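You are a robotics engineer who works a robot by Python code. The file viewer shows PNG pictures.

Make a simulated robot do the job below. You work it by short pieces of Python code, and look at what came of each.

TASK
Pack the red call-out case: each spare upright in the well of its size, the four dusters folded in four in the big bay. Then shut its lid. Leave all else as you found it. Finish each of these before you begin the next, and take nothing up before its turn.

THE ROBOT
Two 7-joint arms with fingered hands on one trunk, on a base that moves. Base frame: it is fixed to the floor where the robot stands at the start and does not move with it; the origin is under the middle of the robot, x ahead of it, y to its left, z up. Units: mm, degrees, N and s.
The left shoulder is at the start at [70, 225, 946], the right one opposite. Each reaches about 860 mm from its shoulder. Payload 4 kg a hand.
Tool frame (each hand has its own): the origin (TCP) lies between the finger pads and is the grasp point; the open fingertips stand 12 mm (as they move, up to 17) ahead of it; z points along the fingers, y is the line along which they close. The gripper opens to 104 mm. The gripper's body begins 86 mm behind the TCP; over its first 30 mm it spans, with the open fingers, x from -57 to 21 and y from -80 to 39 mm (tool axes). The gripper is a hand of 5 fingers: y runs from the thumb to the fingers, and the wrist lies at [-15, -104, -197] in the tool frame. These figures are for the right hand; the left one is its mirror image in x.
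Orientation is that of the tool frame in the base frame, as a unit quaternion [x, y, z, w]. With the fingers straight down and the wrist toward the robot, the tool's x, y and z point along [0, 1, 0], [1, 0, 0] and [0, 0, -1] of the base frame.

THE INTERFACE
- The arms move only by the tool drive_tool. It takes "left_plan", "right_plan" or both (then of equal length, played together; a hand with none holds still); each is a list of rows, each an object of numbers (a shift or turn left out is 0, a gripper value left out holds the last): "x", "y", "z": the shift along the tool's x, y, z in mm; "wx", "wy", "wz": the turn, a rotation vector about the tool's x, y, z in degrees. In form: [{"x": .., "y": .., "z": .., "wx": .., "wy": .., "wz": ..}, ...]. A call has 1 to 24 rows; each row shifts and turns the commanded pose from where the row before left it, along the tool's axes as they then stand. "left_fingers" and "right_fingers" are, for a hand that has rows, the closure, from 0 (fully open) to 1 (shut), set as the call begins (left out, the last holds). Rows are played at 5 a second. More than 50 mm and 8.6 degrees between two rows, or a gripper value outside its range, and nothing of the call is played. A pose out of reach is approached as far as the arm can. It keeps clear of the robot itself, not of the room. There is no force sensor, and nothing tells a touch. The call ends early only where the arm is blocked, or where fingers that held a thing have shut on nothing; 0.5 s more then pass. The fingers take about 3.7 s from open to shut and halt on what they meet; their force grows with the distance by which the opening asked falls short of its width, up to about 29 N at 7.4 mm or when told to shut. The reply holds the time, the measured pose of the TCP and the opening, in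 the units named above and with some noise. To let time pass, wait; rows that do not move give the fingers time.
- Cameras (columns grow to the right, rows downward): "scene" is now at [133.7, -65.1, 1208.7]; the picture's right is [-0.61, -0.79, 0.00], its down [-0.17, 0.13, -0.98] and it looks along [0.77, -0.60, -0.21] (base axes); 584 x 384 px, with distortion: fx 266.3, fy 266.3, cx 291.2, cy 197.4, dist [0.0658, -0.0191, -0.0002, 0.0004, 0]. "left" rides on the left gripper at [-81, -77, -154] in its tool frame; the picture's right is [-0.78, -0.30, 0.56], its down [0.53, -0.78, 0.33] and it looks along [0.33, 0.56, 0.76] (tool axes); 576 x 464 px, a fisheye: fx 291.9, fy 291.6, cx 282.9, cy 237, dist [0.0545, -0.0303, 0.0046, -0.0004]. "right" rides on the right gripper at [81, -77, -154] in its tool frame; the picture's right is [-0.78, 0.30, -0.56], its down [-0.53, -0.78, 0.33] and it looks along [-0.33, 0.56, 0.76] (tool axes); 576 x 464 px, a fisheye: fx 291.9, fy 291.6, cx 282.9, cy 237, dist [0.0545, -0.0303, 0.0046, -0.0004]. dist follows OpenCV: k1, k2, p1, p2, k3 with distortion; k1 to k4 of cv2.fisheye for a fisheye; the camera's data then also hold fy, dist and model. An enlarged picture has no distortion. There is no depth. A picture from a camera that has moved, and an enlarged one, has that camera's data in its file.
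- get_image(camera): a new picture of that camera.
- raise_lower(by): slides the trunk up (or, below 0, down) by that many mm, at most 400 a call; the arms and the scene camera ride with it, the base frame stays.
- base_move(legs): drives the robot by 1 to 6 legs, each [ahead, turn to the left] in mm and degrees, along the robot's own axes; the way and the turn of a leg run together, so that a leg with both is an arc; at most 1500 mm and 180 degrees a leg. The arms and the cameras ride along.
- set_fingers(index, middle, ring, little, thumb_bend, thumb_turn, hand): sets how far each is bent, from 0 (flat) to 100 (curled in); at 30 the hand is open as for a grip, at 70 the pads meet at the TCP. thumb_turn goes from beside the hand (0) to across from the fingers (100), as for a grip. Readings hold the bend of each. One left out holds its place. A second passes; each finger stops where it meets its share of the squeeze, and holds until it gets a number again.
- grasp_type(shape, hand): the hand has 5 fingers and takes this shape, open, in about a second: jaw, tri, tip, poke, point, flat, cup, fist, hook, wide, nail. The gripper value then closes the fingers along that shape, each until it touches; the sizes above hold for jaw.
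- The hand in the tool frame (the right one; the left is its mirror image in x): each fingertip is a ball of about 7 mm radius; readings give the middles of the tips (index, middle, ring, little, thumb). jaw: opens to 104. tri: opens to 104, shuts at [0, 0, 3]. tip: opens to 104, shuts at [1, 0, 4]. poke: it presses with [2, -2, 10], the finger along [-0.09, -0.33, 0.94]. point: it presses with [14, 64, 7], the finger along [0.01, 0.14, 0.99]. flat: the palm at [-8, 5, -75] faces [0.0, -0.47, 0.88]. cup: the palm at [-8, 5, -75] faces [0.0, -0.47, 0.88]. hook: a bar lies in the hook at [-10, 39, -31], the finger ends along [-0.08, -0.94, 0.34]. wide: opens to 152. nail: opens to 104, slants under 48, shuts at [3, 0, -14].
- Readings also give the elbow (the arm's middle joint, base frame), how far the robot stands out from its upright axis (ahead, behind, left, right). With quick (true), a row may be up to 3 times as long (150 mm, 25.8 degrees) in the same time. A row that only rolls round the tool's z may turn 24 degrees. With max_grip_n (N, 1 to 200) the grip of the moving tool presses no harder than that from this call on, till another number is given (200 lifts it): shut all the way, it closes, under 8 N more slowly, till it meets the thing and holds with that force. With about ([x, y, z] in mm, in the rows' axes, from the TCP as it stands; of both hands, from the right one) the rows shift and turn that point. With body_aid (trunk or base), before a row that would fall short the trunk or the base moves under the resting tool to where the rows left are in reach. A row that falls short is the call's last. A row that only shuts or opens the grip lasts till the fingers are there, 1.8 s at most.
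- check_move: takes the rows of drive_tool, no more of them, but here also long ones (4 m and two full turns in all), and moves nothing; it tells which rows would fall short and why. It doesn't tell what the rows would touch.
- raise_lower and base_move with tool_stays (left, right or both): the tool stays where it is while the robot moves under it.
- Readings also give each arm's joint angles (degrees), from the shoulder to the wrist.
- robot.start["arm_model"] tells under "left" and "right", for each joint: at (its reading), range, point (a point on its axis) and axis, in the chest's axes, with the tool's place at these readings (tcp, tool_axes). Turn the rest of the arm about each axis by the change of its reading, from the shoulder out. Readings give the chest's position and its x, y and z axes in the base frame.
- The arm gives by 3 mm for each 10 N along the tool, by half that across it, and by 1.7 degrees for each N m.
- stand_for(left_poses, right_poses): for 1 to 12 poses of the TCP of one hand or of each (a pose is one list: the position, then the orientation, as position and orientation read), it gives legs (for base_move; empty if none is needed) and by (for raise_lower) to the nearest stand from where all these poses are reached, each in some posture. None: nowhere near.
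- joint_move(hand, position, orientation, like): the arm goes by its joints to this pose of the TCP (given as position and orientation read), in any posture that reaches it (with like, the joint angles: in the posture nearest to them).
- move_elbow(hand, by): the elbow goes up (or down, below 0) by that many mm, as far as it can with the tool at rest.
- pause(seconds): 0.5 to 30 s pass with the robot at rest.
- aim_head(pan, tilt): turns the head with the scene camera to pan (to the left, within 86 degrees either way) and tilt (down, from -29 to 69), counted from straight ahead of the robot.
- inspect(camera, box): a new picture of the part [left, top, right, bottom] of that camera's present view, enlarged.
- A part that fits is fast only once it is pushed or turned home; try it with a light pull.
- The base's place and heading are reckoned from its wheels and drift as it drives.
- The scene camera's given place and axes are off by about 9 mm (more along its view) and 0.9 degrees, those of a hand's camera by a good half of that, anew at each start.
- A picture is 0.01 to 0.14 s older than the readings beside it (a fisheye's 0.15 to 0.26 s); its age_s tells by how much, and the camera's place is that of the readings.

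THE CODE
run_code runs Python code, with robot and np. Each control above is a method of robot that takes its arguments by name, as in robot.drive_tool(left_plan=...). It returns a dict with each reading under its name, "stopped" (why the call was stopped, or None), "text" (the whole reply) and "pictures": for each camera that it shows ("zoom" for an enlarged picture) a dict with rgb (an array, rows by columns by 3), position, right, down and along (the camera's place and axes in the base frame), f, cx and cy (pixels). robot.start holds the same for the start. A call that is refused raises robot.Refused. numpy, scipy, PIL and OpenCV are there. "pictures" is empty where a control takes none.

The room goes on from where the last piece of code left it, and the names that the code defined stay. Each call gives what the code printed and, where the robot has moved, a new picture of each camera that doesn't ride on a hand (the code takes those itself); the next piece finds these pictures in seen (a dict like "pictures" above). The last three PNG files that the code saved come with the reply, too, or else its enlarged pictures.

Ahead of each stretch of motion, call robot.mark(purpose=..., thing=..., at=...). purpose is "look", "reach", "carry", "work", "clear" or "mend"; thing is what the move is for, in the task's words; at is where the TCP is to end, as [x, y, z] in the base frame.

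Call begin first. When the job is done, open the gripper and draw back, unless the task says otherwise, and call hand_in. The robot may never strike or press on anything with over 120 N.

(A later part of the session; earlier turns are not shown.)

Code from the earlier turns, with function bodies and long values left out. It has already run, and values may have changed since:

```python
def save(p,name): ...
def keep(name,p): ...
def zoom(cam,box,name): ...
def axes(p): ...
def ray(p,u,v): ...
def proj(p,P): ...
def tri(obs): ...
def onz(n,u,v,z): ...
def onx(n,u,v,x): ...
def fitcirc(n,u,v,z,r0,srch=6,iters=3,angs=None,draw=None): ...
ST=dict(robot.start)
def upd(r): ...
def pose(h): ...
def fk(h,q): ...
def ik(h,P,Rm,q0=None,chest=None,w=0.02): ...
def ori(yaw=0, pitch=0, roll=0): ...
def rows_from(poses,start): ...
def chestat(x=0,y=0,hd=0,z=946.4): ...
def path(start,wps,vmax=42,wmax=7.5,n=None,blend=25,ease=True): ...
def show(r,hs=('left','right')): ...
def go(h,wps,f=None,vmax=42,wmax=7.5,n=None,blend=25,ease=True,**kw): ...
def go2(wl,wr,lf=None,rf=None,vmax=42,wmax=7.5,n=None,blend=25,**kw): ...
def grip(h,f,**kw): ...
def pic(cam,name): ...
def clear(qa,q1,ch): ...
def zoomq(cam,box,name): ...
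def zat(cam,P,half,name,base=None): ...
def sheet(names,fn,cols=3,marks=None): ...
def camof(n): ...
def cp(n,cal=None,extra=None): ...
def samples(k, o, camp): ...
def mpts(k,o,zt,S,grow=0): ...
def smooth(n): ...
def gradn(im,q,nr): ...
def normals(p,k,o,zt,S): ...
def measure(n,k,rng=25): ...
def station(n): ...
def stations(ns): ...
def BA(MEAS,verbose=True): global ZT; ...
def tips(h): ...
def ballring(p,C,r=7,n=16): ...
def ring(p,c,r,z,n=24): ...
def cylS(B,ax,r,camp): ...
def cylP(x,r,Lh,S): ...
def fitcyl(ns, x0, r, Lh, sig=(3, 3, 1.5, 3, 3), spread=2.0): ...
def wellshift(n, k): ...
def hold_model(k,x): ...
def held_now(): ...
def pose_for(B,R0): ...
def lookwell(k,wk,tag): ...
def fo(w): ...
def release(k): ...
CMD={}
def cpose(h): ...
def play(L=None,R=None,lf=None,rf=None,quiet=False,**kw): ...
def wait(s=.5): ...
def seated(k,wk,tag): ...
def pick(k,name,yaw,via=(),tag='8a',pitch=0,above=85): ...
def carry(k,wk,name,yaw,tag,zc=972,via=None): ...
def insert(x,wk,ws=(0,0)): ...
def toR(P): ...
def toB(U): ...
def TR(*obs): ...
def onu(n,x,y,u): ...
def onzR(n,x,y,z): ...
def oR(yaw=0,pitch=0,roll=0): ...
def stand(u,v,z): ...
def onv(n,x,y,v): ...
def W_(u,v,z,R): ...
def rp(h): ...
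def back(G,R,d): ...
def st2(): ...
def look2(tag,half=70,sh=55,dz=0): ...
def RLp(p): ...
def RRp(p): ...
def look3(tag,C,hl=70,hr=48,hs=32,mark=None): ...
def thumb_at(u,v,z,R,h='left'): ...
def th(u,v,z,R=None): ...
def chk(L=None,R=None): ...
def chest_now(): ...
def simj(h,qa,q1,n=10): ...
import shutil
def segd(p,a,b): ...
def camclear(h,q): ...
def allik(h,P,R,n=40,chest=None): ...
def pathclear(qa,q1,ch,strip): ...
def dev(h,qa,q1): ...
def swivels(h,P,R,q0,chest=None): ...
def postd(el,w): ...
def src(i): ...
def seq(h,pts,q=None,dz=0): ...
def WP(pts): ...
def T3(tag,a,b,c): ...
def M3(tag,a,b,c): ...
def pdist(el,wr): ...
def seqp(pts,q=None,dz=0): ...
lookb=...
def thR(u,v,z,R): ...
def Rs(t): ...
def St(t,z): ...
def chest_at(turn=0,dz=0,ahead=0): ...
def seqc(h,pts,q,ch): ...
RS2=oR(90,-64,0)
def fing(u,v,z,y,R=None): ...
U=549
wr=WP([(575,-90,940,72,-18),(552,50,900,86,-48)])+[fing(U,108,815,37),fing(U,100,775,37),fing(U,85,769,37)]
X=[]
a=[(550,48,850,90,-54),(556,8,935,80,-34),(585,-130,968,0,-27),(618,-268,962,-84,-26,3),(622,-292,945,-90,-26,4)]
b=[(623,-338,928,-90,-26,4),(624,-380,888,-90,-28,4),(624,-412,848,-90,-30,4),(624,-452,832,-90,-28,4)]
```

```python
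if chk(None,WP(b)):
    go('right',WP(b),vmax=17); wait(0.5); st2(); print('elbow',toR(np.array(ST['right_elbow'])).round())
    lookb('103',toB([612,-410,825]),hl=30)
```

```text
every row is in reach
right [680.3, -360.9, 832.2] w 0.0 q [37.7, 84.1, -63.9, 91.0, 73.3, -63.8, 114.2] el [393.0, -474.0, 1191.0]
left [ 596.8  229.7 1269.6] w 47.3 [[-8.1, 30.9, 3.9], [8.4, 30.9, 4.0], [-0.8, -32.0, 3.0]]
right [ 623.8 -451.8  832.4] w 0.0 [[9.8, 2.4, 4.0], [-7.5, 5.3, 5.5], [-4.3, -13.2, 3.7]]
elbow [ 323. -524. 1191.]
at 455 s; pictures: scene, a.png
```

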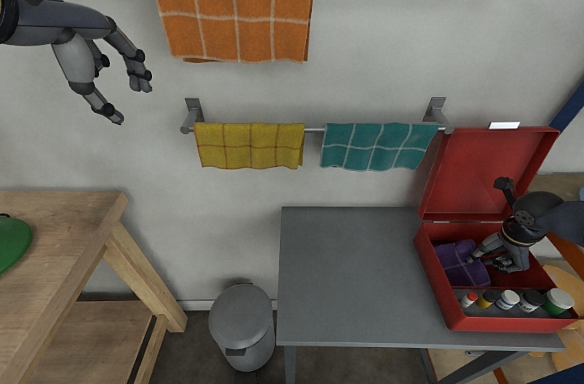

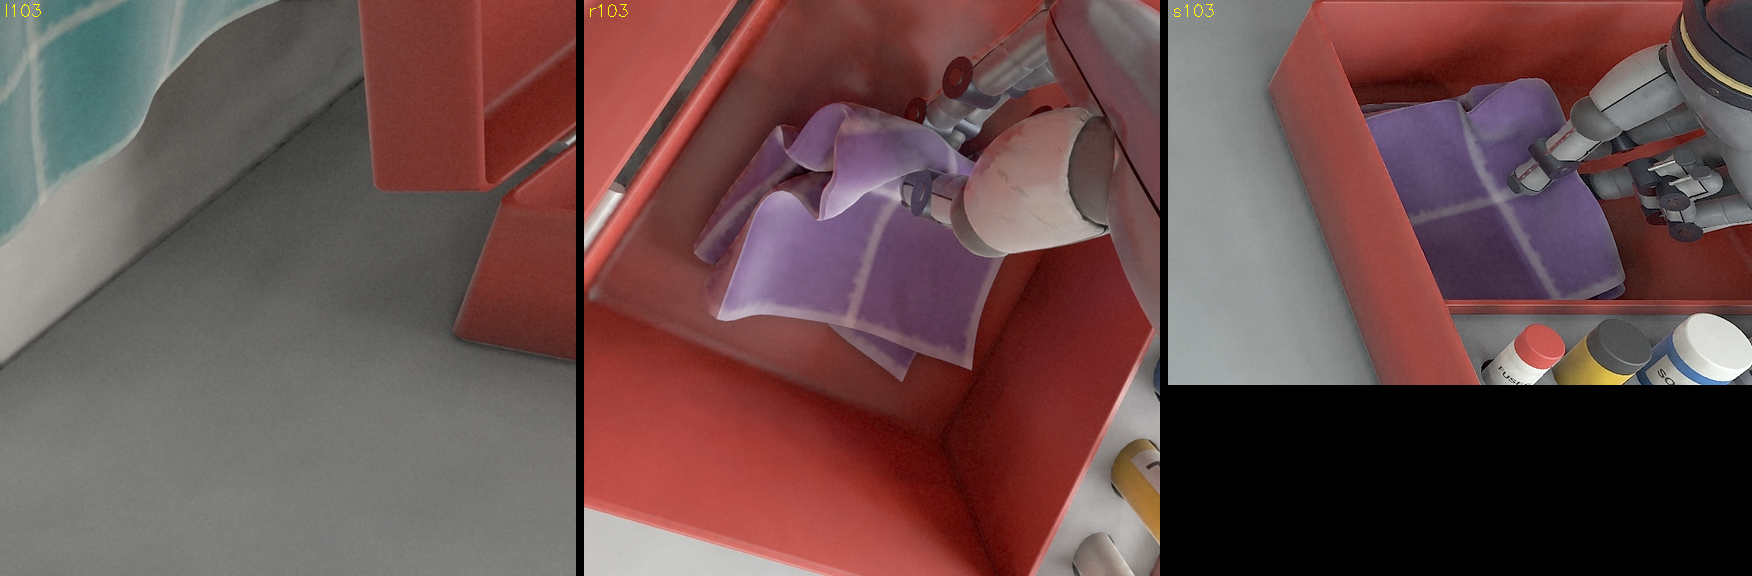

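```python
robot.mark(purpose='clear',thing='purple duster',at=toB([620,-480,900]).tolist())
Y=WP([(624,-453,831,-90,-28,4),(624,-455,830,-90,-27,4),(624,-459,830,-90,-25,4),(624,-466,830,-90,-22,4),(624,-474,832,-90,-19,4),(624,-482,836,-90,-16,4),(624,-485,845,-90,-15,4),(623,-484,862,-90,-16,4),(622,-480,882,-90,-18,4),(620,-474,900,-88,-20,4)])
if chk(None,Y):
    play(R=Y,rf=fo(24)); wait(0.8); st2()
    lookb('104',toB([612,-415,812]),hl=30,hr=100)
```

```text
every row is in reach
right [679.3, -383.1, 899.9] w 24.4 q [41.4, 89.7, -60.1, 98.3, 68.8, -74.1, 115.2] el [377.0, -484.0, 1218.0]
left [ 596.9  229.6 1269.6] w 47.3 [[-8.1, 30.9, 3.9], [8.4, 30.9, 4.0], [-0.8, -32.0, 3.0]]
right [ 619.7 -474.3  899.7] w 24.4 [[9.5, 18.6, 3.6], [-9.2, 18.9, 3.9], [-0.4, -19.9, 3.1]]
at 458 s; pictures: scene, a.png
```

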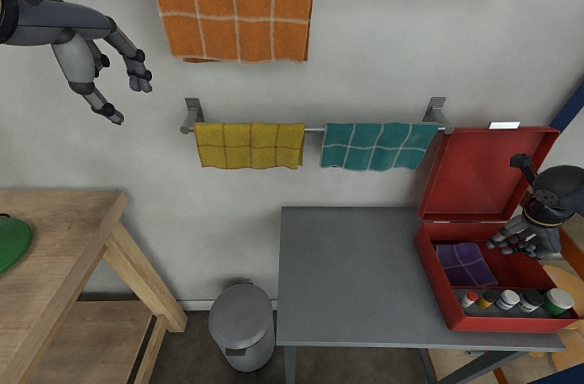

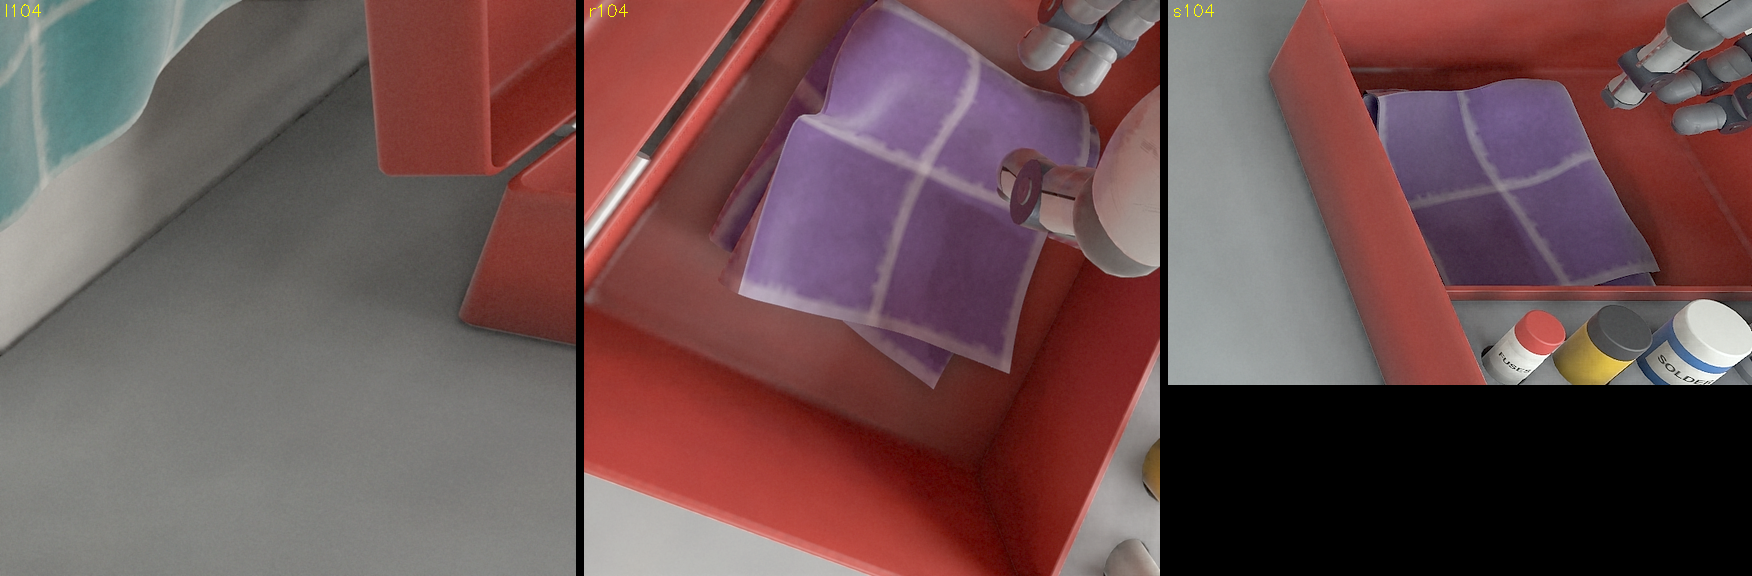

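```python
print('top hem corner',onzR('r104',424,372,808).round(),'bottom corner',onzR('r104',350,388,803).round(),'c1 top',M3('104',None,(157,293),(211,96)),'c1 bot',onzR('r104',126,240,810).round())
print('apex',M3('104',None,(394,55),(426,155)),M3('104',None,(500,102),(490,271)),'cross',M3('104',None,(340,167),(334,187)),'c1 mid',M3('104',None,(222,122),(291,93)))
zat('scene',toB([755,97,1320]),85,'sa'); zat('left',toB([755,97,1320]),170,'la'); zat('right',toB([755,97,1320]),90,'ra')
mk={n:[proj(cp(n),[toB([759.5,v,1369]) for v in range(-60,240,20)])] for n in('sa','la','ra')}
sheet(['sa','la','ra'],'a.png',3,mk)
```

```text
top hem corner [ 544. -380.  808.] bottom corner [ 568. -361.  803.] c1 top ([662.0, -373.0, 836.0], [0.3, 0.3]) c1 bot [ 679. -376.  810.]
apex ([632.0, -486.0, 822.0], [0.7, 0.7]) ([573.0, -497.0, 807.0], [0.0, 0.0]) cross ([622.0, -436.0, 807.0], [0.7, 0.7]) c1 mid ([675.0, -430.0, 820.0], [0.2, 0.2])
at 458 s; pictures: a.png
```

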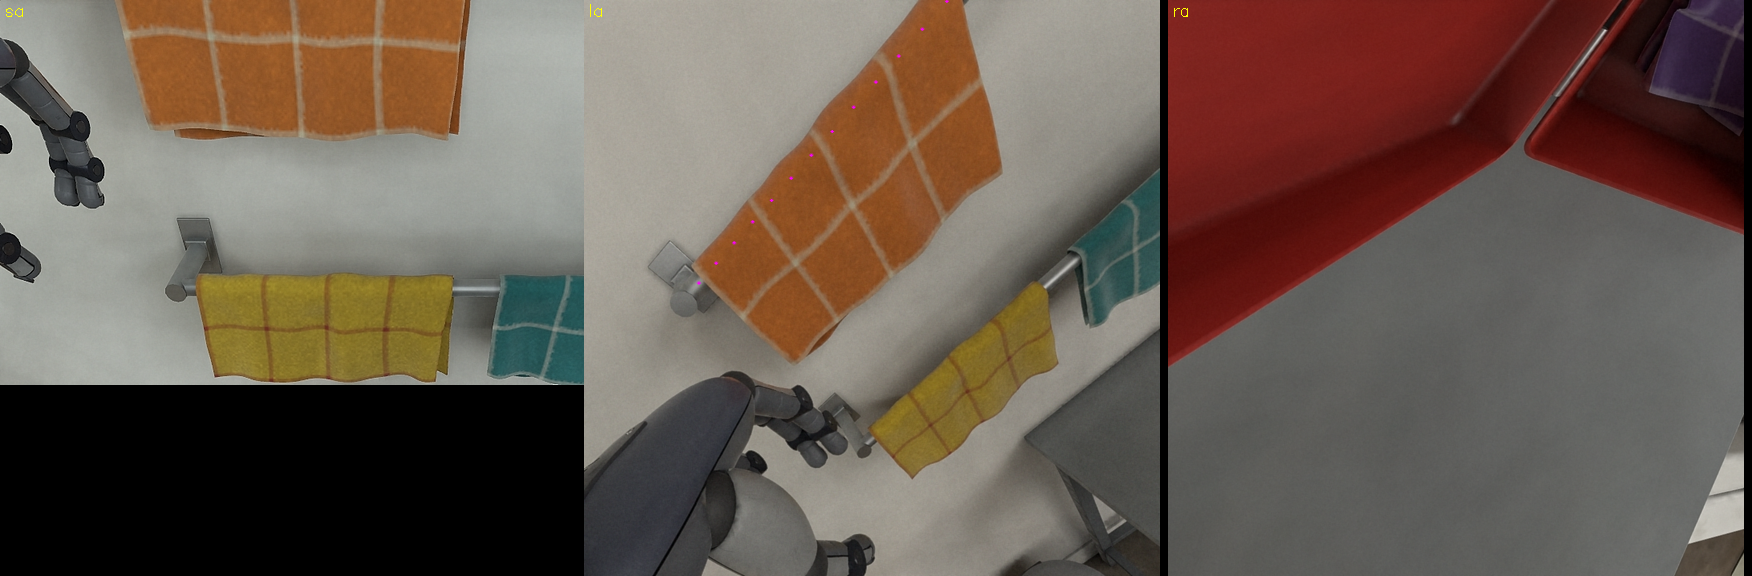

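```python
PIT=4
RR=oR(6,PIT,10);RL=oR(-6,PIT,-10)
wr=WP([(608,-400,990,-55,-20,4),(600,-170,1170,-8,-4,10)])+[W_(660,0,1280,RR)]
wl=[W_(660,194,1280,RL)]
seqp([(608,-400,990,-55,-20,4),(600,-170,1170,-8,-4,10),(660,0,1280,6,4,10)])
GR=toB([759.5,2,1365.4]);GL=toB([759.5,191,1365.4])
seqc('right',[back(GR,RR,70),back(GR,RR,3),W_(700,0,1470,RR)],ST['right_joint angles'],chest_at(0,170))
seqc('left',[back(GL,RL,70),back(GL,RL,3),W_(700,194,1470,RL)],ST['left_joint angles'],chest_at(0,170))
XR=path(pose('right'),wr,vmax=44,wmax=8.2); XL=path(pose('left'),wl,n=len(XR)); print(len(XR))
robot.mark(purpose='reach',thing='orange duster',at=GR.tolist())
if chk(XL,XR):
    play(L=XL,R=XR,lf=fo(48),rf=fo(48))
    r=upd(robot.raise_lower(by=170)); CMD.clear(); show(r); wait()
    C=toB([755,97,1330]); look3('105',C,hl=130,hr=130,hs=75)
```

```text
[ 608. -400.  990.] q [ 48.  93. -53. 112.  73. -80.  89.] e 0.0 el [ 291. -535. 1238.] wr [ 565. -392. 1209.] post 99
[ 600. -170. 1170.] q [  80.   65.  -48.  127.   75. -104.   77.] e 0.0 el [ 429. -466. 1214.] wr [ 503. -207. 1368.] post 139
[ 660.   -0. 1280.] q [  99.   32.  -57.  102.   67. -105.   69.] e 0.0 el [ 528. -311. 1282.] wr [ 548.  -60. 1464.] post 311
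[ 756.  -11. 1434.] q [100.  32. -65.  84.  65. -91.  57.] e 0.0 el [ 528. -309. 1456.] wr [ 643.  -70. 1618.] post 313
[ 759.    1. 1368.] q [ 94.  33. -67.  90.  61. -86.  61.] e 0.0 el [ 531. -315. 1422.] wr [ 647.  -58. 1552.] post 308
[ 700.   -0. 1470.] q [105.  31. -63.  91.  69. -99.  63.] e 0.0 el [ 523. -308. 1478.] wr [ 588.  -60. 1654.] post 313
[ 756.  204. 1434.] q [ 92.  15. -46.  63.  61. -89.  24.] e 0.0 el [ 423.  364. 1424.] wr [ 644.  263. 1618.] post 
[ 759.  192. 1368.] q [ 84.  17. -48.  70.  58. -85.  27.] e 0.0 el [ 420.  373. 1379.] wr [ 647.  251. 1552.] post 
[ 700.  194. 1470.] q [ 94.  19. -44.  75.  63. -97.  32.] e 0.0 el [ 413.  383. 1432.] wr [ 588.  254. 1654.] post 
17
every row is in reach
left [627.2, 283.8, 1279.9] w 47.3 q [89.5, 23.4, -42.8, 88.3, 64.9, -99.5, 37.8] el [340.0, 459.0, 1238.0]
right [655.9, 91.8, 1279.7] w 47.3 q [103.6, 34.2, -63.2, 101.3, 70.7, -100.4, 70.7] el [560.0, -247.0, 1301.0]
left [627.2, 284.5, 1449.2] w 47.3 q [89.8, 23.6, -43.1, 88.3, 65.2, -99.4, 38.0] el [339.0, 460.0, 1408.0]
right [655.6, 92.5, 1449.0] w 47.3 q [103.9, 34.2, -63.5, 101.3, 71.0, -100.2, 70.9] el [559.0, -248.0, 1471.0]
at 465 s; pictures: scene, a.png
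```

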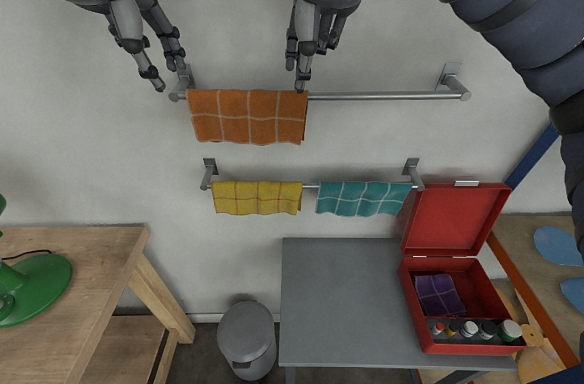

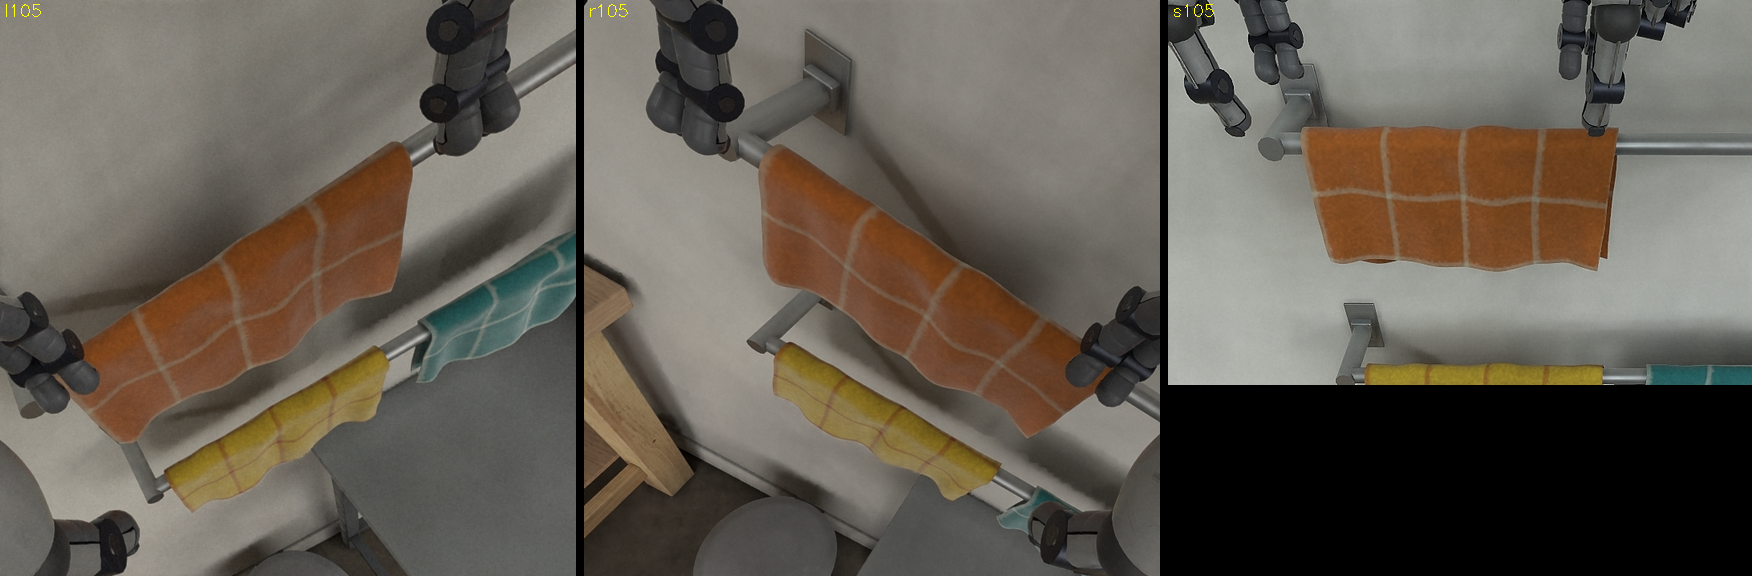

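```python
print('cross',M3('105',(237,321),(343,312),(295,200)),M3('105',(317,273),(418,364),(369,201)),M3('105',(160,363),(265,268),(220,196)))
print('hem',M3('105',(392,291),(444,436),(429,269)),M3('105',(248,367),(323,357),(298,268)))
print('cap',M3('105',(30,409),(144,146),(103,149)))
def plane_line(n,p1,p2):
    c=cp(n); o=toR(np.array(c['position'])); d=lambda p: toR(np.array(c['along'])+np.array(c['right'])*(p[0]-c['cx'])/c['f']+np.array(c['down'])*(p[1]-c['cy'])/c['f'])
    N=np.cross(d(p1),d(p2)); N/=np.linalg.norm(N); return N,N@o
def rail_at(v,obs):
    A=[];B=[]
    for n,p1,p2 in obs:
        N,d=plane_line(n,p1,p2); A.append([N[0],N[2]]);B.append(d-N[1]*v)
    x,res,_,_=np.linalg.lstsq(np.array(A),np.array(B),rcond=None); return x.round(1),res
Cr=toB([759.5,-30,1369]);Cl=toB([759.5,222,1369])
zat('left',Cr,35,'la');zat('right',Cl,35,'ra');zat('scene',Cr,14,'sa');zat('scene',Cl,14,'sb')
mk={n:[proj(cp(n),[toB([759.5,v,1369]) for v in range(-80,250,10)])] for n in('sa','la','ra','sb')}
sheet(['la','sa','ra','sb'],'a.png',2,mk)
```

```text
cross ([752.0, 99.0, 1326.0], [1.8, 2.4, 0.9]) ([751.0, 40.0, 1326.0], [0.5, 0.6, 0.5]) ([751.0, 157.0, 1330.0], [2.0, 1.2, 1.5])
hem ([743.0, -9.0, 1267.0], [1.4, 1.5, 0.2]) ([752.0, 103.0, 1262.0], [0.6, 0.3, 0.9])
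cap ([754.0, 241.0, 1365.0], [1.3, 1.5, 0.8])
at 465 s; pictures: a.png
```

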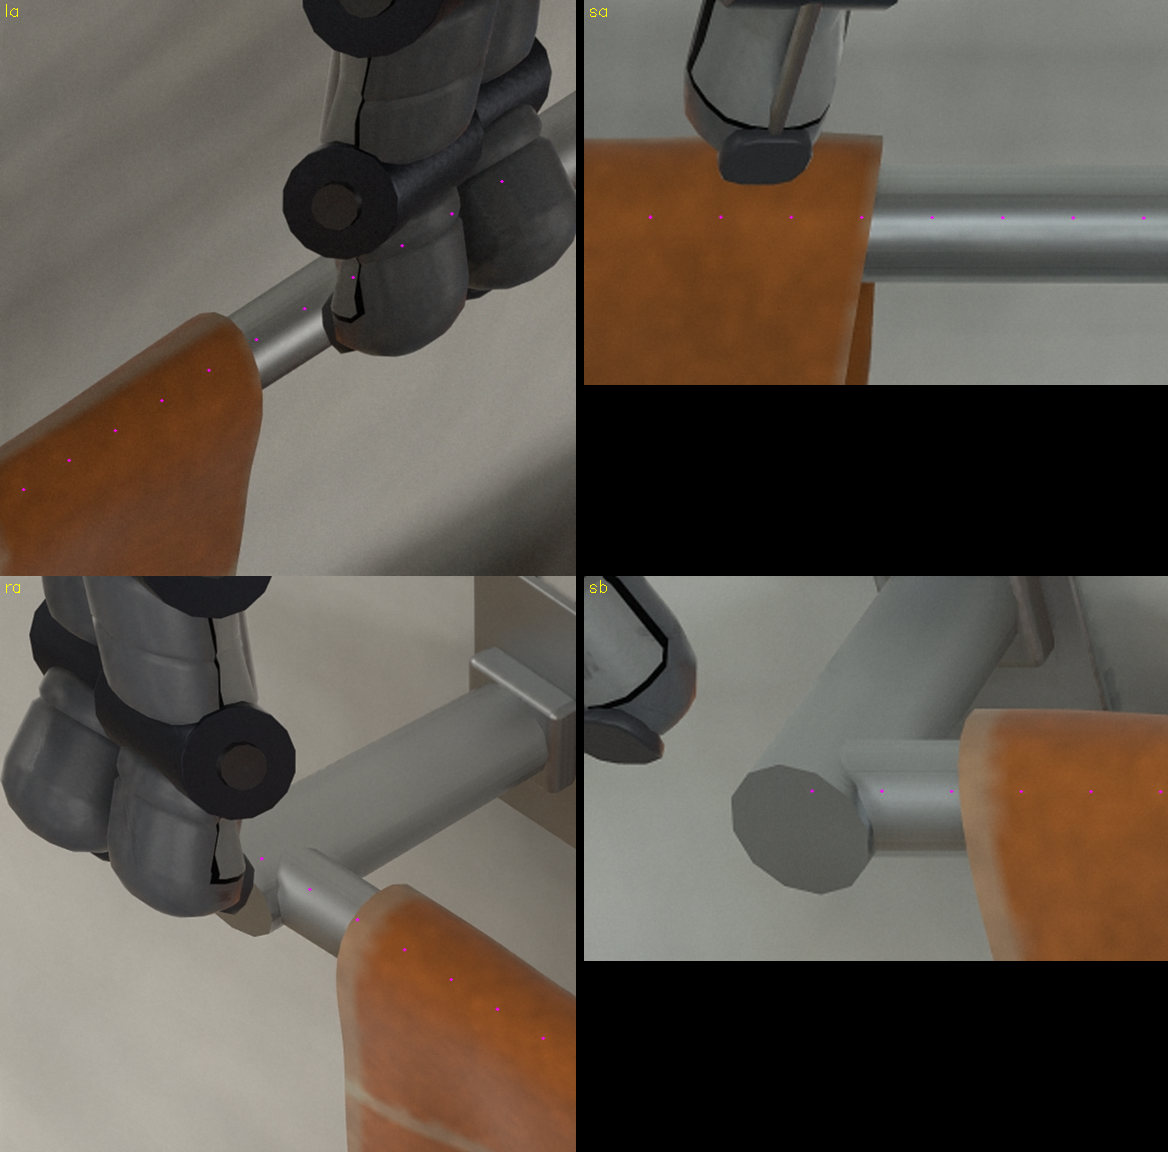

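```python
GR=toB([759.3,1.5,1365]);GL=toB([759.3,196,1365])
wl=[back(GL,RL,62),back(GL,RL,35)];wr=[back(GR,RR,62),back(GR,RR,35)]
XL=path(pose('left'),wl+[back(GL,RL,3)],vmax=22,blend=15);XR=path(pose('right'),wr+[back(GR,RR,3)],n=len(XL),vmax=22,blend=15)
print(len(XL),[toR(p).round().tolist() for p,_ in XR])
if chk(XL,XR):
    play(L=XL,R=XR); wait(); look2('106'); shutil.copy('a.png','b.png')
    r=upd(robot.drive_tool(left_plan=[{'x':0}],right_plan=[{'x':0}],left_fingers=1.,right_fingers=1.,max_grip_n=4)); wait()
    st2(); look2('107')
```

```text
9 [[672.0, -1.0, 1447.0], [692.0, -3.0, 1442.0], [711.0, -5.0, 1437.0], [730.0, -7.0, 1432.0], [748.0, -9.0, 1426.0], [757.0, -7.0, 1412.0], [758.0, -4.0, 1393.0], [759.0, -0.0, 1376.0], [759.0, 1.0, 1368.0]]
every row is in reach
left [724.1, 299.9, 1367.4] w 47.3 q [84.1, 17.2, -47.1, 70.3, 58.1, -84.6, 26.7] el [362.0, 430.0, 1377.0]
right [751.8, 106.1, 1367.5] w 47.3 q [94.3, 33.4, -68.4, 89.5, 61.7, -86.2, 61.4] el [569.0, -239.0, 1425.0]
left [ 760.3  196.2 1368. ] w 9.4 [[-8.8, 15.6, 5.6], [8.3, 11.9, 6.0], [0.0, -17.4, 4.6]]
right [ 760.1    0.1 1366.6] w 2.6 [[9.4, 13.3, 6.0], [-7.5, 9.2, 5.9], [-0.1, -14.8, 4.3]]
at 472 s; pictures: scene, b.png, a.png
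```

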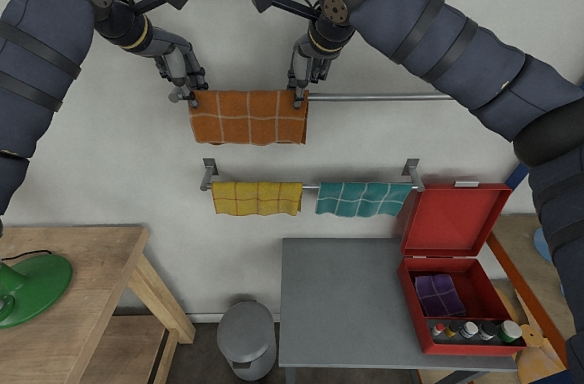

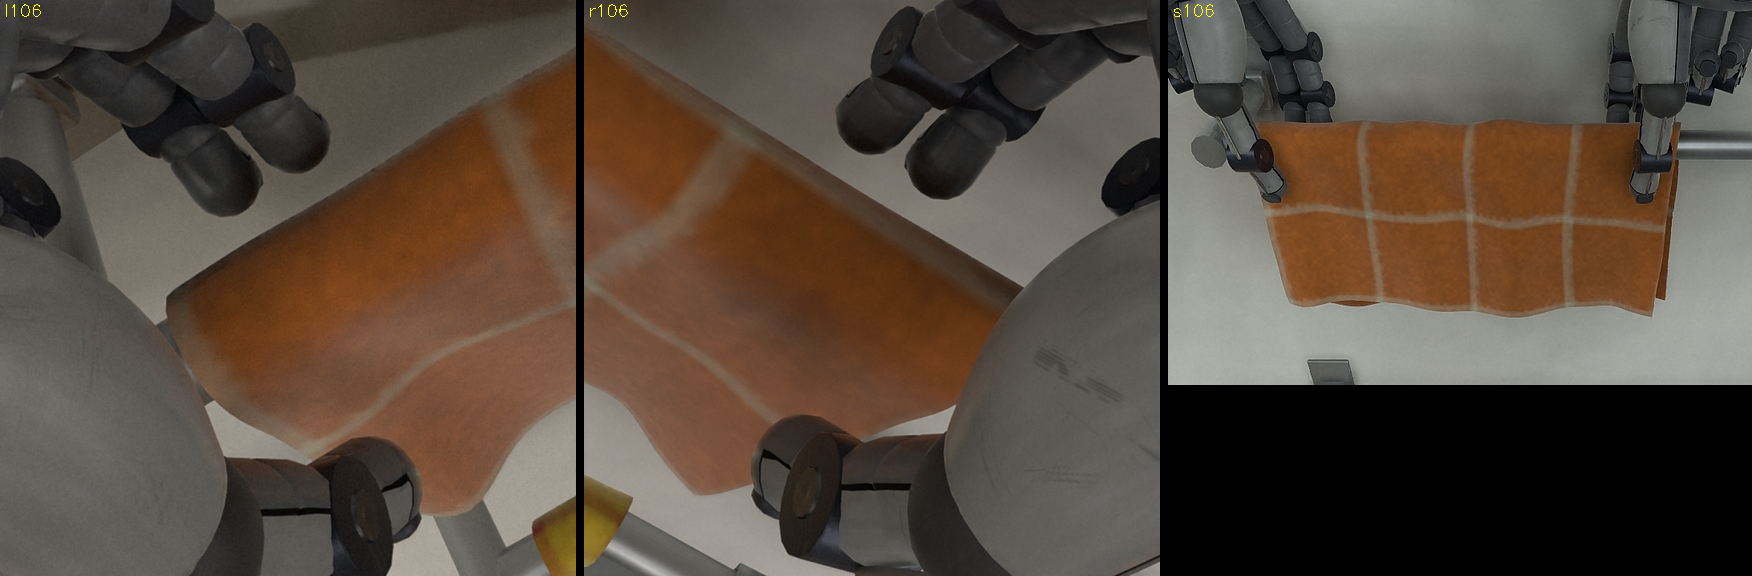

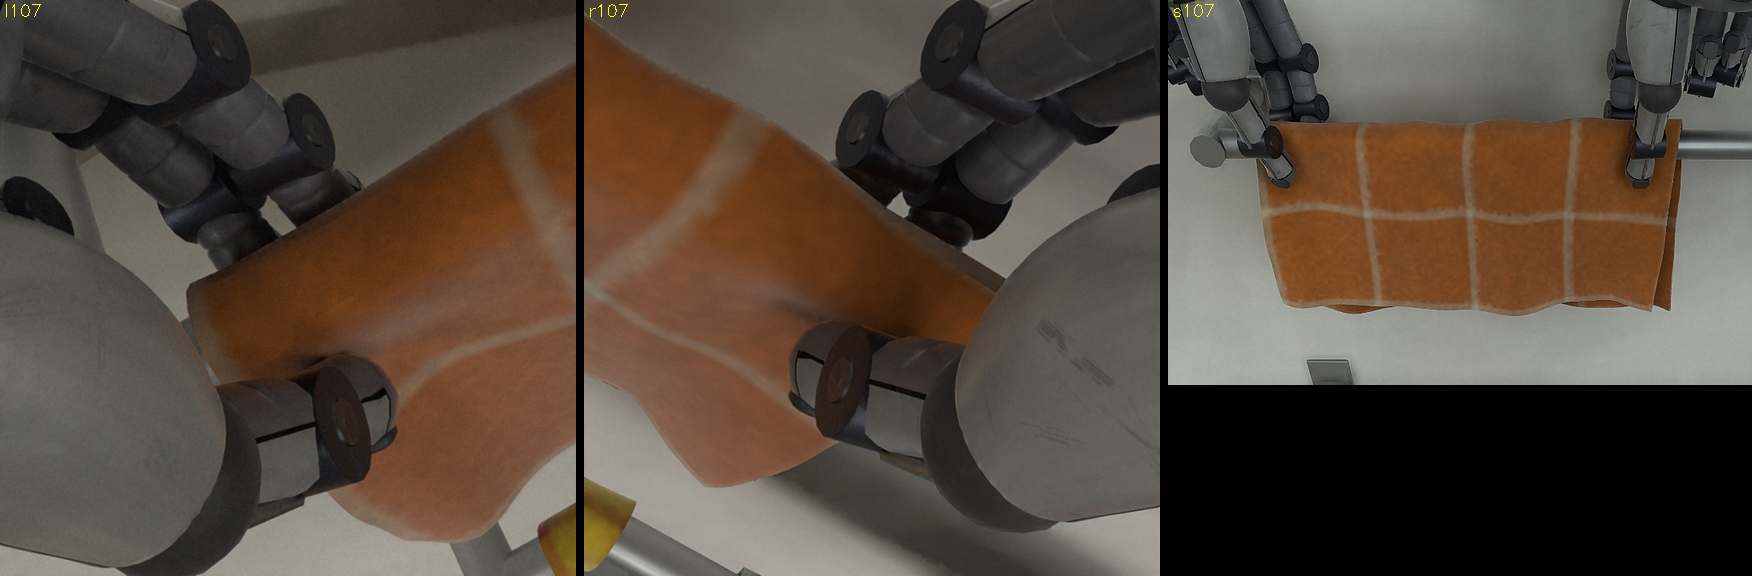

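```python
robot.mark(purpose='carry',thing='orange duster',at=toB([560,-130,822]).tolist())
d=toB([-.05,0,1.0])
pl,Rl=pose('left');pr,Rr=pose('right')
S=[2,4,6,8,10,12,14,16,18,20,23,26,29,32,35,38]
play(L=[(pl+d*s,Rl) for s in S],R=[(pr+d*s,Rr) for s in S]); wait()
st2(); look2('108')
```

```text
left [721.8, 298.9, 1406.3] w 7.0 q [88.7, 15.5, -46.0, 66.7, 59.2, -87.6, 25.8] el [368.0, 422.0, 1403.0]
right [749.0, 103.5, 1406.1] w 1.3 q [97.9, 32.0, -66.4, 86.6, 63.9, -89.6, 59.2] el [567.9, -232.0, 1444.0]
left [ 756.3  195.7 1406.2] w 7.0 [[-7.8, 9.3, 3.9], [9.7, 6.6, 3.1], [-0.5, -8.8, 2.1]]
right [ 756.3   -1.6 1405.9] w 1.3 [[8.6, 7.9, 4.1], [-7.8, 6.5, 4.0], [1.0, -7.4, 2.0]]
at 476 s; pictures: scene, a.png
```

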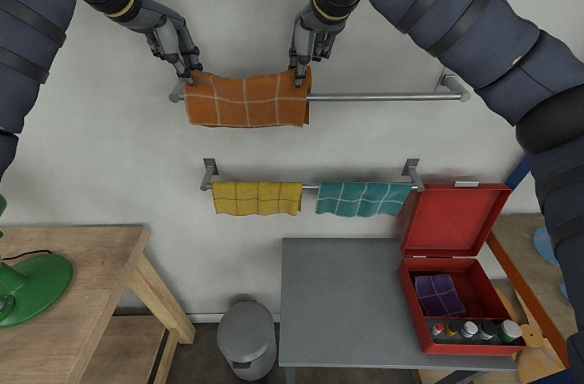

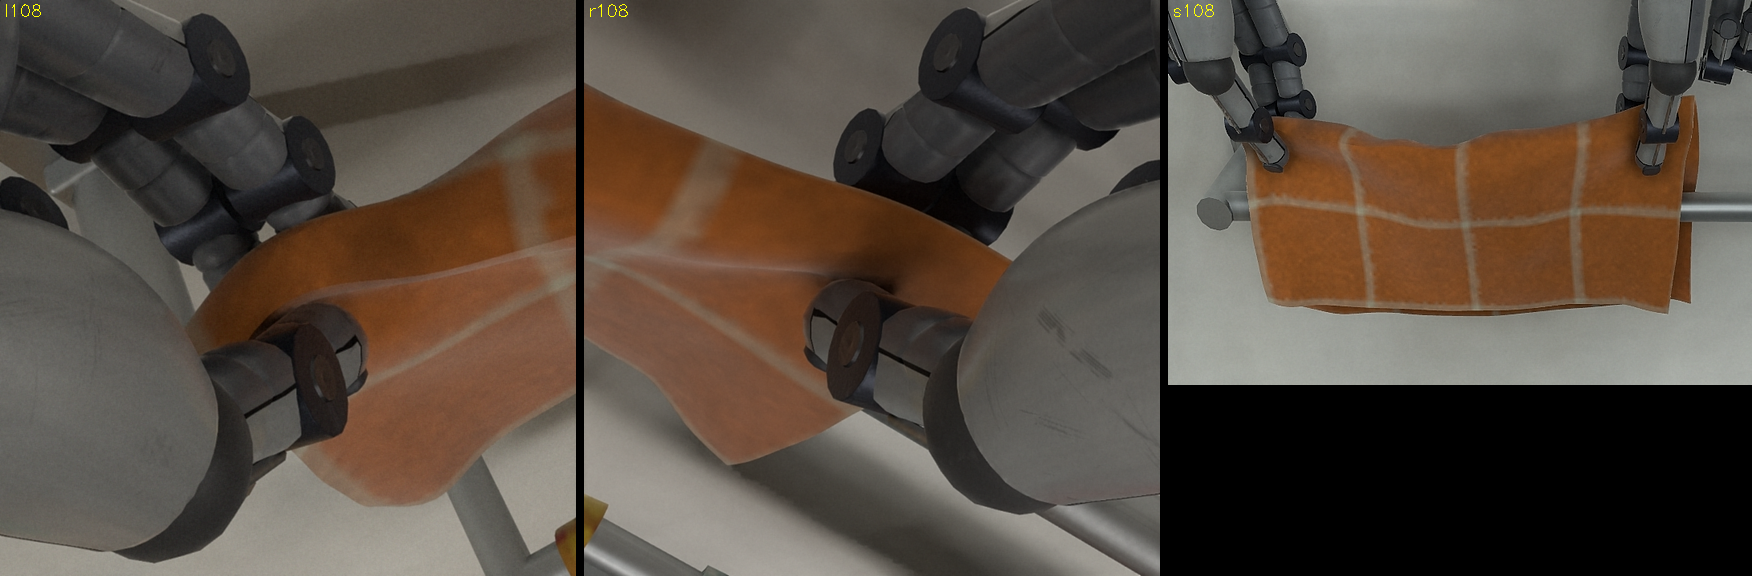

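```python
def RLp(p): return oR(-6,p,-10)
def RRp(p): return oR(6,p,10)
def two(pts,sep):
    return [W_(u,v+sep/2,z,RLp(p)) for u,v,z,p in pts],[W_(u,v-sep/2,z,RRp(p)) for u,v,z,p in pts]
SEP=201
wl,wr=two([(750,97,1470,4),(715,92,1496,4),(650,65,1470,2),(560,0,1300,-4),(500,-42,1130,-10)],SEP)
lay=[(425,-42,915,-12),(425,-42,888,-14),(470,-42,884,-18),(515,-42,862,-24),(550,-42,838,-30),(572,-42,826,-33)]
ll,lr=two(lay,SEP)
for dz in (-100,-200):
    print(dz); seqc('right',lr,[60,60,-60,120,70,-90,60],chest_at(0,dz)); seqc('left',ll,[60,40,-50,110,60,-90,20],chest_at(0,dz))
if chk(wl,wr):
    go2(wl,wr,lf=1,rf=1,vmax=30,max_grip_n=8); wait(0.5)
    st2(); look2('109',half=130,sh=75,dz=40)
```

```text
-100
[ 425. -142.  915.] q [ 27.  72. -74. 144.  19. -67.  89.] e 5.2 el [ 339. -502. 1192.] wr [ 376. -202. 1121.] post 106
[ 425. -142.  888.] q [ 25.  70. -75. 141.  17. -65.  89.] e 0.0 el [ 339. -497. 1181.] wr [ 377. -200. 1099.] post 110
[ 470. -142.  884.] q [ 32.  68. -72. 132.  33. -63.  79.] e 0.0 el [ 358. -488. 1179.] wr [ 437. -199. 1098.] post 113
[ 515. -142.  862.] q [ 37.  63. -71. 119.  47. -61.  67.] e 0.0 el [ 381. -468. 1165.] wr [ 505. -197. 1079.] post 130
[ 550. -142.  838.] q [ 40.  56. -71. 105.  58. -62.  55.] e 0.0 el [ 403. -444. 1149.] wr [ 564. -195. 1055.] post 156
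[ 572. -142.  826.] q [ 42.  52. -71.  96.  63. -63.  48.] e 0.0 el [ 416. -426. 1141.] wr [ 597. -194. 1042.] post 175
[425.  58. 915.] q [ 28.  26. -66. 127.  21. -89.  60.] e 0.0 el [ 242.  384. 1030.] wr [ 370.  117. 1124.] post 
[425.  58. 888.] q [ 26.  26. -67. 123.  22. -86.  59.] e 0.0 el [ 236.  383. 1027.] wr [ 377.  116. 1099.] post 
[470.  58. 884.] q [ 31.  22. -64. 113.  30. -85.  53.] e 0.0 el [ 268.  368. 1034.] wr [ 437.  115. 1098.] post 
[515.  58. 862.] q [ 36.  17. -62.  97.  37. -83.  46.] e 0.0 el [ 300.  343. 1042.] wr [ 505.  113. 1079.] post 
[550.  58. 838.] q [ 40.  10. -61.  80.  43. -82.  38.] e 0.0 el [ 329.  314. 1052.] wr [ 564.  111. 1055.] post 
[572.  58. 826.] q [ 43.   6. -61.  69.  45. -81.  32.] e 0.0 el [ 347.  292. 1061.] wr [ 597.  109. 1042.] post 
-200
[ 425. -142.  915.] q [ 44.  75. -61. 144.  61. -74.  74.] e 45.0 el [ 360. -504. 1129.] wr [ 441. -204. 1120.] post 98
[ 425. -142.  888.] q [ 37.  74. -62. 144.  53. -72.  76.] e 33.9 el [ 353. -504. 1118.] wr [ 430. -204. 1092.] post 99
[ 470. -142.  884.] q [ 39.  73. -61. 143.  50. -74.  77.] e 0.0 el [ 360. -500. 1113.] wr [ 437. -199. 1098.] post 102
[ 515. -142.  862.] q [ 42.  67. -61. 129.  59. -74.  66.] e 0.0 el [ 381. -481. 1095.] wr [ 505. -197. 1079.] post 117
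[ 550. -142.  838.] q [ 44.  61. -61. 116.  66. -75.  57.] e 0.0 el [ 402. -459. 1077.] wr [ 564. -195. 1055.] post 140
[ 572. -142.  826.] q [ 46.  57. -62. 108.  69. -77.  51.] e 0.0 el [ 415. -444. 1067.] wr [ 597. -194. 1042.] post 157
[425.  58. 915.] q [  40.   22.  -62.  136.   35. -105.   67.] e 0.0 el [306. 375. 963.] wr [ 370.  117. 1124.] post 
[425.  58. 888.] q [  38.   23.  -63.  133.   34. -101.   65.] e 0.0 el [293. 379. 957.] wr [ 377.  116. 1099.] post 
[470.  58. 884.] q [ 41.  20. -60. 122.  40. -99.  59.] e 0.0 el [315. 369. 967.] wr [ 437.  115. 1098.] post 
[515.  58. 862.] q [ 44.  16. -59. 106.  45. -96.  51.] e 0.0 el [335. 351. 974.] wr [ 505.  113. 1079.] post 
[550.  58. 838.] q [ 47.  12. -59.  91.  49. -94.  44.] e 0.0 el [354. 328. 982.] wr [ 564.  111. 1055.] post 
[572.  58. 826.] q [ 49.   9. -59.  81.  51. -93.  39.] e 0.0 el [368. 312. 990.] wr [ 597.  109. 1042.] post 
right hand would fall short: row 5 (row 5: joint 4 at its end (1 is at the shoulder); short by 70.0 mm and 3.0 degrees; the last pose is in reach with the trunk moved by -150.0 mm; with body_aid the robot looks for a place from which the rows are in reach)
at 476 s; pictures: scene
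```

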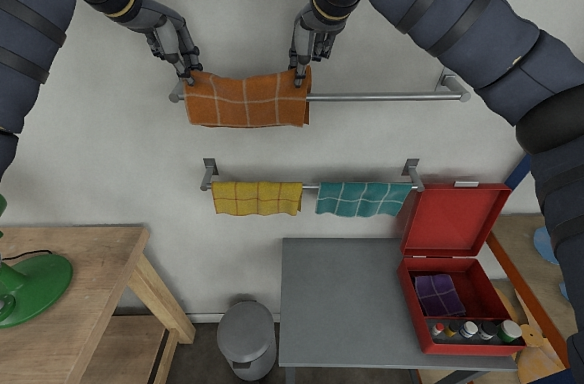

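```python
car=[(750,97,1470,4),(715,92,1496,4),(665,75,1470,2),(625,10,1260,-6),(570,-35,1050,-12),(450,-42,940,-14),(425,-42,905,-14)]
lay=[(428,-42,888,-15),(470,-42,884,-18),(515,-42,862,-24),(548,-42,838,-30),(568,-42,826,-33)]
wl,wr=two(car,SEP); ll,lr=two(lay,SEP)
seqc('right',wr+lr,ST['right_joint angles'],chest_at(0,0)); seqc('left',wl+ll,ST['left_joint angles'],chest_at(0,0))
ok=chk(wl+ll,wr+lr)
```

```text
[ 750.   -4. 1470.] q [104.  29. -64.  80.  67. -94.  56.] e 0.0 el [ 527. -295. 1479.] wr [ 638.  -63. 1654.] post 323
[ 715.   -8. 1496.] q [107.  30. -63.  85.  70. -99.  59.] e 0.0 el [ 521. -302. 1492.] wr [ 603.  -68. 1680.] post 317
[ 665.  -26. 1470.] q [ 105.   36.  -61.   98.   74. -102.   66.] e 0.0 el [ 514. -334. 1477.] wr [ 559.  -85. 1658.] post 290
[ 625.  -90. 1260.] q [ 82.  58. -68. 123.  69. -86.  71.] e 0.0 el [ 461. -436. 1378.] wr [ 547. -150. 1461.] post 179
[ 570. -135. 1050.] q [ 58.  67. -82. 126.  46. -62.  75.] e 0.0 el [ 402. -476. 1321.] wr [ 515. -194. 1259.] post 123
[ 450. -142.  940.] q [ 37.  66. -90. 130.  15. -57.  93.] e 0.0 el [ 367. -482. 1276.] wr [ 402. -200. 1151.] post 117
[ 425. -142.  905.] q [ 31.  64. -92. 127.   6. -56.  98.] e 0.0 el [ 360. -477. 1256.] wr [ 377. -200. 1116.] post 124
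[ 428. -142.  888.] q [ 31.  62. -92. 123.   7. -54.  97.] e 0.0 el [ 362. -471. 1249.] wr [ 384. -200. 1100.] post 129
[ 470. -142.  884.] q [ 38.  61. -92. 117.  21. -50.  88.] e 0.0 el [ 382. -462. 1254.] wr [ 437. -199. 1098.] post 136
[ 515. -142.  862.] q [ 44.  55. -93. 103.  40. -45.  74.] e 0.0 el [ 410. -438. 1250.] wr [ 505. -197. 1079.] post 162
[ 548. -142.  838.] q [ 47.  49. -93.  89.  58. -44.  58.] e 0.0 el [ 431. -409. 1238.] wr [ 562. -195. 1055.] post 194
[ 568. -142.  826.] q [ 48.  45. -92.  80.  67. -44.  48.] e 0.0 el [ 442. -390. 1230.] wr [ 593. -194. 1042.] post 216
[ 750.  197. 1470.] q [ 97.  13. -45.  59.  61. -91.  23.] e 0.0 el [ 425.  353. 1449.] wr [ 638.  257. 1654.] post 
[ 715.  192. 1496.] q [ 98.  15. -44.  66.  63. -97.  28.] e 0.0 el [ 419.  364. 1456.] wr [ 603.  252. 1680.] post 
[ 665.  175. 1470.] q [  93.   19.  -43.   82.   65. -102.   37.] e 0.0 el [ 413.  384. 1428.] wr [ 559.  235. 1658.] post 
[ 625.  110. 1260.] q [ 70.  20. -53. 102.  57. -95.  50.] e 0.0 el [ 396.  388. 1301.] wr [ 547.  170. 1461.] post 
[ 570.   65. 1050.] q [ 50.  21. -67. 104.  40. -81.  55.] e 0.0 el [ 343.  376. 1198.] wr [ 515.  124. 1259.] post 
[450.  58. 940.] q [ 33.  27. -76. 113.  23. -74.  63.] e 0.0 el [ 261.  393. 1145.] wr [ 402.  116. 1151.] post 
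[425.  58. 905.] q [ 29.  28. -79. 111.  18. -70.  65.] e 0.0 el [ 239.  394. 1135.] wr [ 377.  116. 1116.] post 
[428.  58. 888.] q [ 29.  27. -79. 108.  19. -68.  64.] e 0.0 el [ 240.  389. 1133.] wr [ 384.  116. 1100.] post 
[470.  58. 884.] q [ 33.  23. -77.  99.  27. -66.  58.] e 0.0 el [ 271.  374. 1139.] wr [ 437.  115. 1098.] post 
[515.  58. 862.] q [ 38.  16. -75.  82.  38. -64.  47.] e 0.0 el [ 305.  341. 1144.] wr [ 505.  113. 1079.] post 
[548.  58. 838.] q [ 41.   8. -73.  63.  47. -63.  35.] e 0.0 el [ 334.  299. 1151.] wr [ 562.  111. 1055.] post 
[568.  58. 826.] q [ 43.   1. -72.  49.  52. -62.  27.] e 0.0 el [ 352.  265. 1160.] wr [ 593.  109. 1042.] post 
every row is in reach
at 476 s; pictures: scene
```

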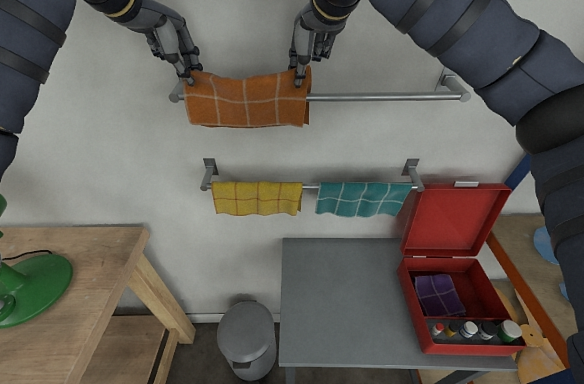

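```python
SEP=200
wl,wr=two(car,SEP); ll,lr=two(lay,SEP)
go2(wl,wr,lf=1,rf=1,vmax=34,max_grip_n=8,blend=35); wait(0.5)
st2(); look2('109',half=150,sh=75,dz=50)
```

```text
left [413.2, 117.2, 905.0] w 1.6 q [29.6, 28.5, -79.5, 111.7, 17.9, -69.8, 65.5] el [185.0, 425.0, 1136.1]
right [441.6, -80.6, 904.9] w 1.0 q [29.3, 63.7, -89.5, 127.0, 6.6, -56.9, 96.3] el [419.0, -423.0, 1252.0]
left [425.7  58.5 904.9] w 1.6 [[-8.7, 7.9, 2.7], [8.4, 5.9, 4.3], [-1.5, -6.7, 1.4]]
right [ 425.8 -141.2  904.8] w 1.0 [[8.6, 7.9, 4.1], [-8.7, 6.7, 4.0], [-0.4, -7.0, 1.7]]
at 484 s; pictures: scene, a.png
```

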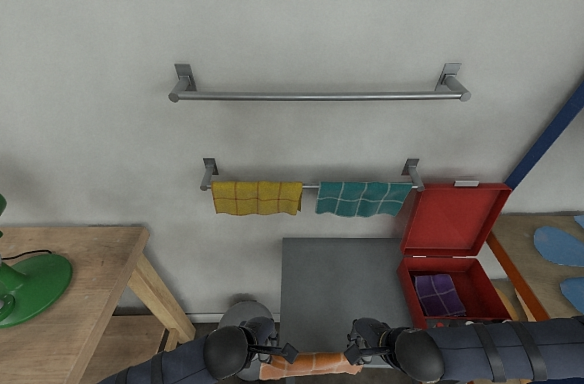

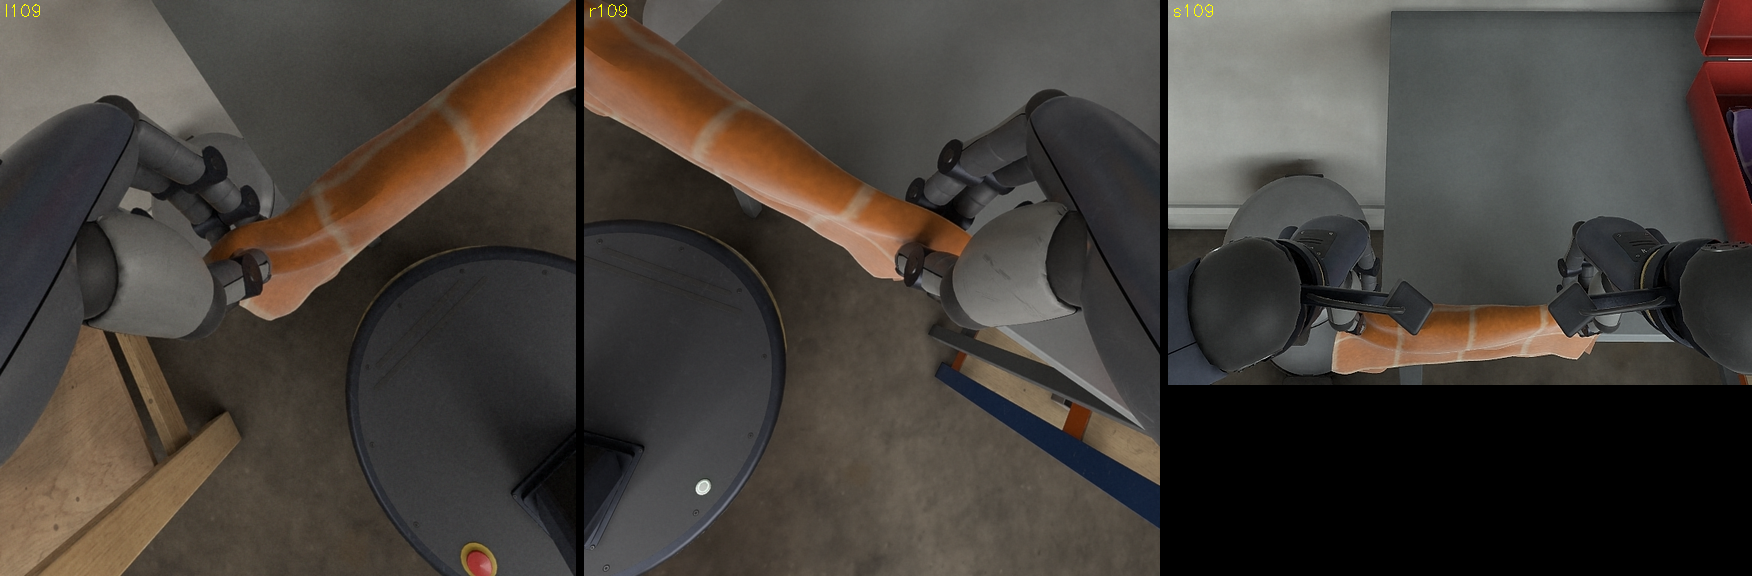

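```python
lay=[(421,-42,886,-15),(465,-42,880,-18),(515,-42,860,-24),(548,-42,838,-30),(568,-42,826,-33)]
ll,lr=two(lay,SEP)
go2(ll,lr,vmax=18,wmax=5); wait(); st2(); look2('110',half=130,sh=60,dz=0)
```

```text
left [554.5, 136.5, 825.9] w 1.6 q [44.3, 1.9, -74.5, 48.8, 53.8, -61.4, 28.1] el [314.0, 315.0, 1163.0]
right [583.0, -61.2, 825.7] w 1.0 q [49.4, 45.0, -94.7, 79.9, 67.8, -43.3, 48.5] el [495.0, -322.0, 1234.0]
left [567.9  58.  826.2] w 1.6 [[-8.0, 6.7, 2.1], [8.4, 5.9, 4.3], [-1.5, -6.7, 1.4]]
right [ 568.6 -141.6  826. ] w 1.0 [[9.5, 6.3, 4.0], [-8.7, 6.7, 4.0], [-0.4, -7.0, 1.7]]
at 488 s; pictures: scene, a.png
```

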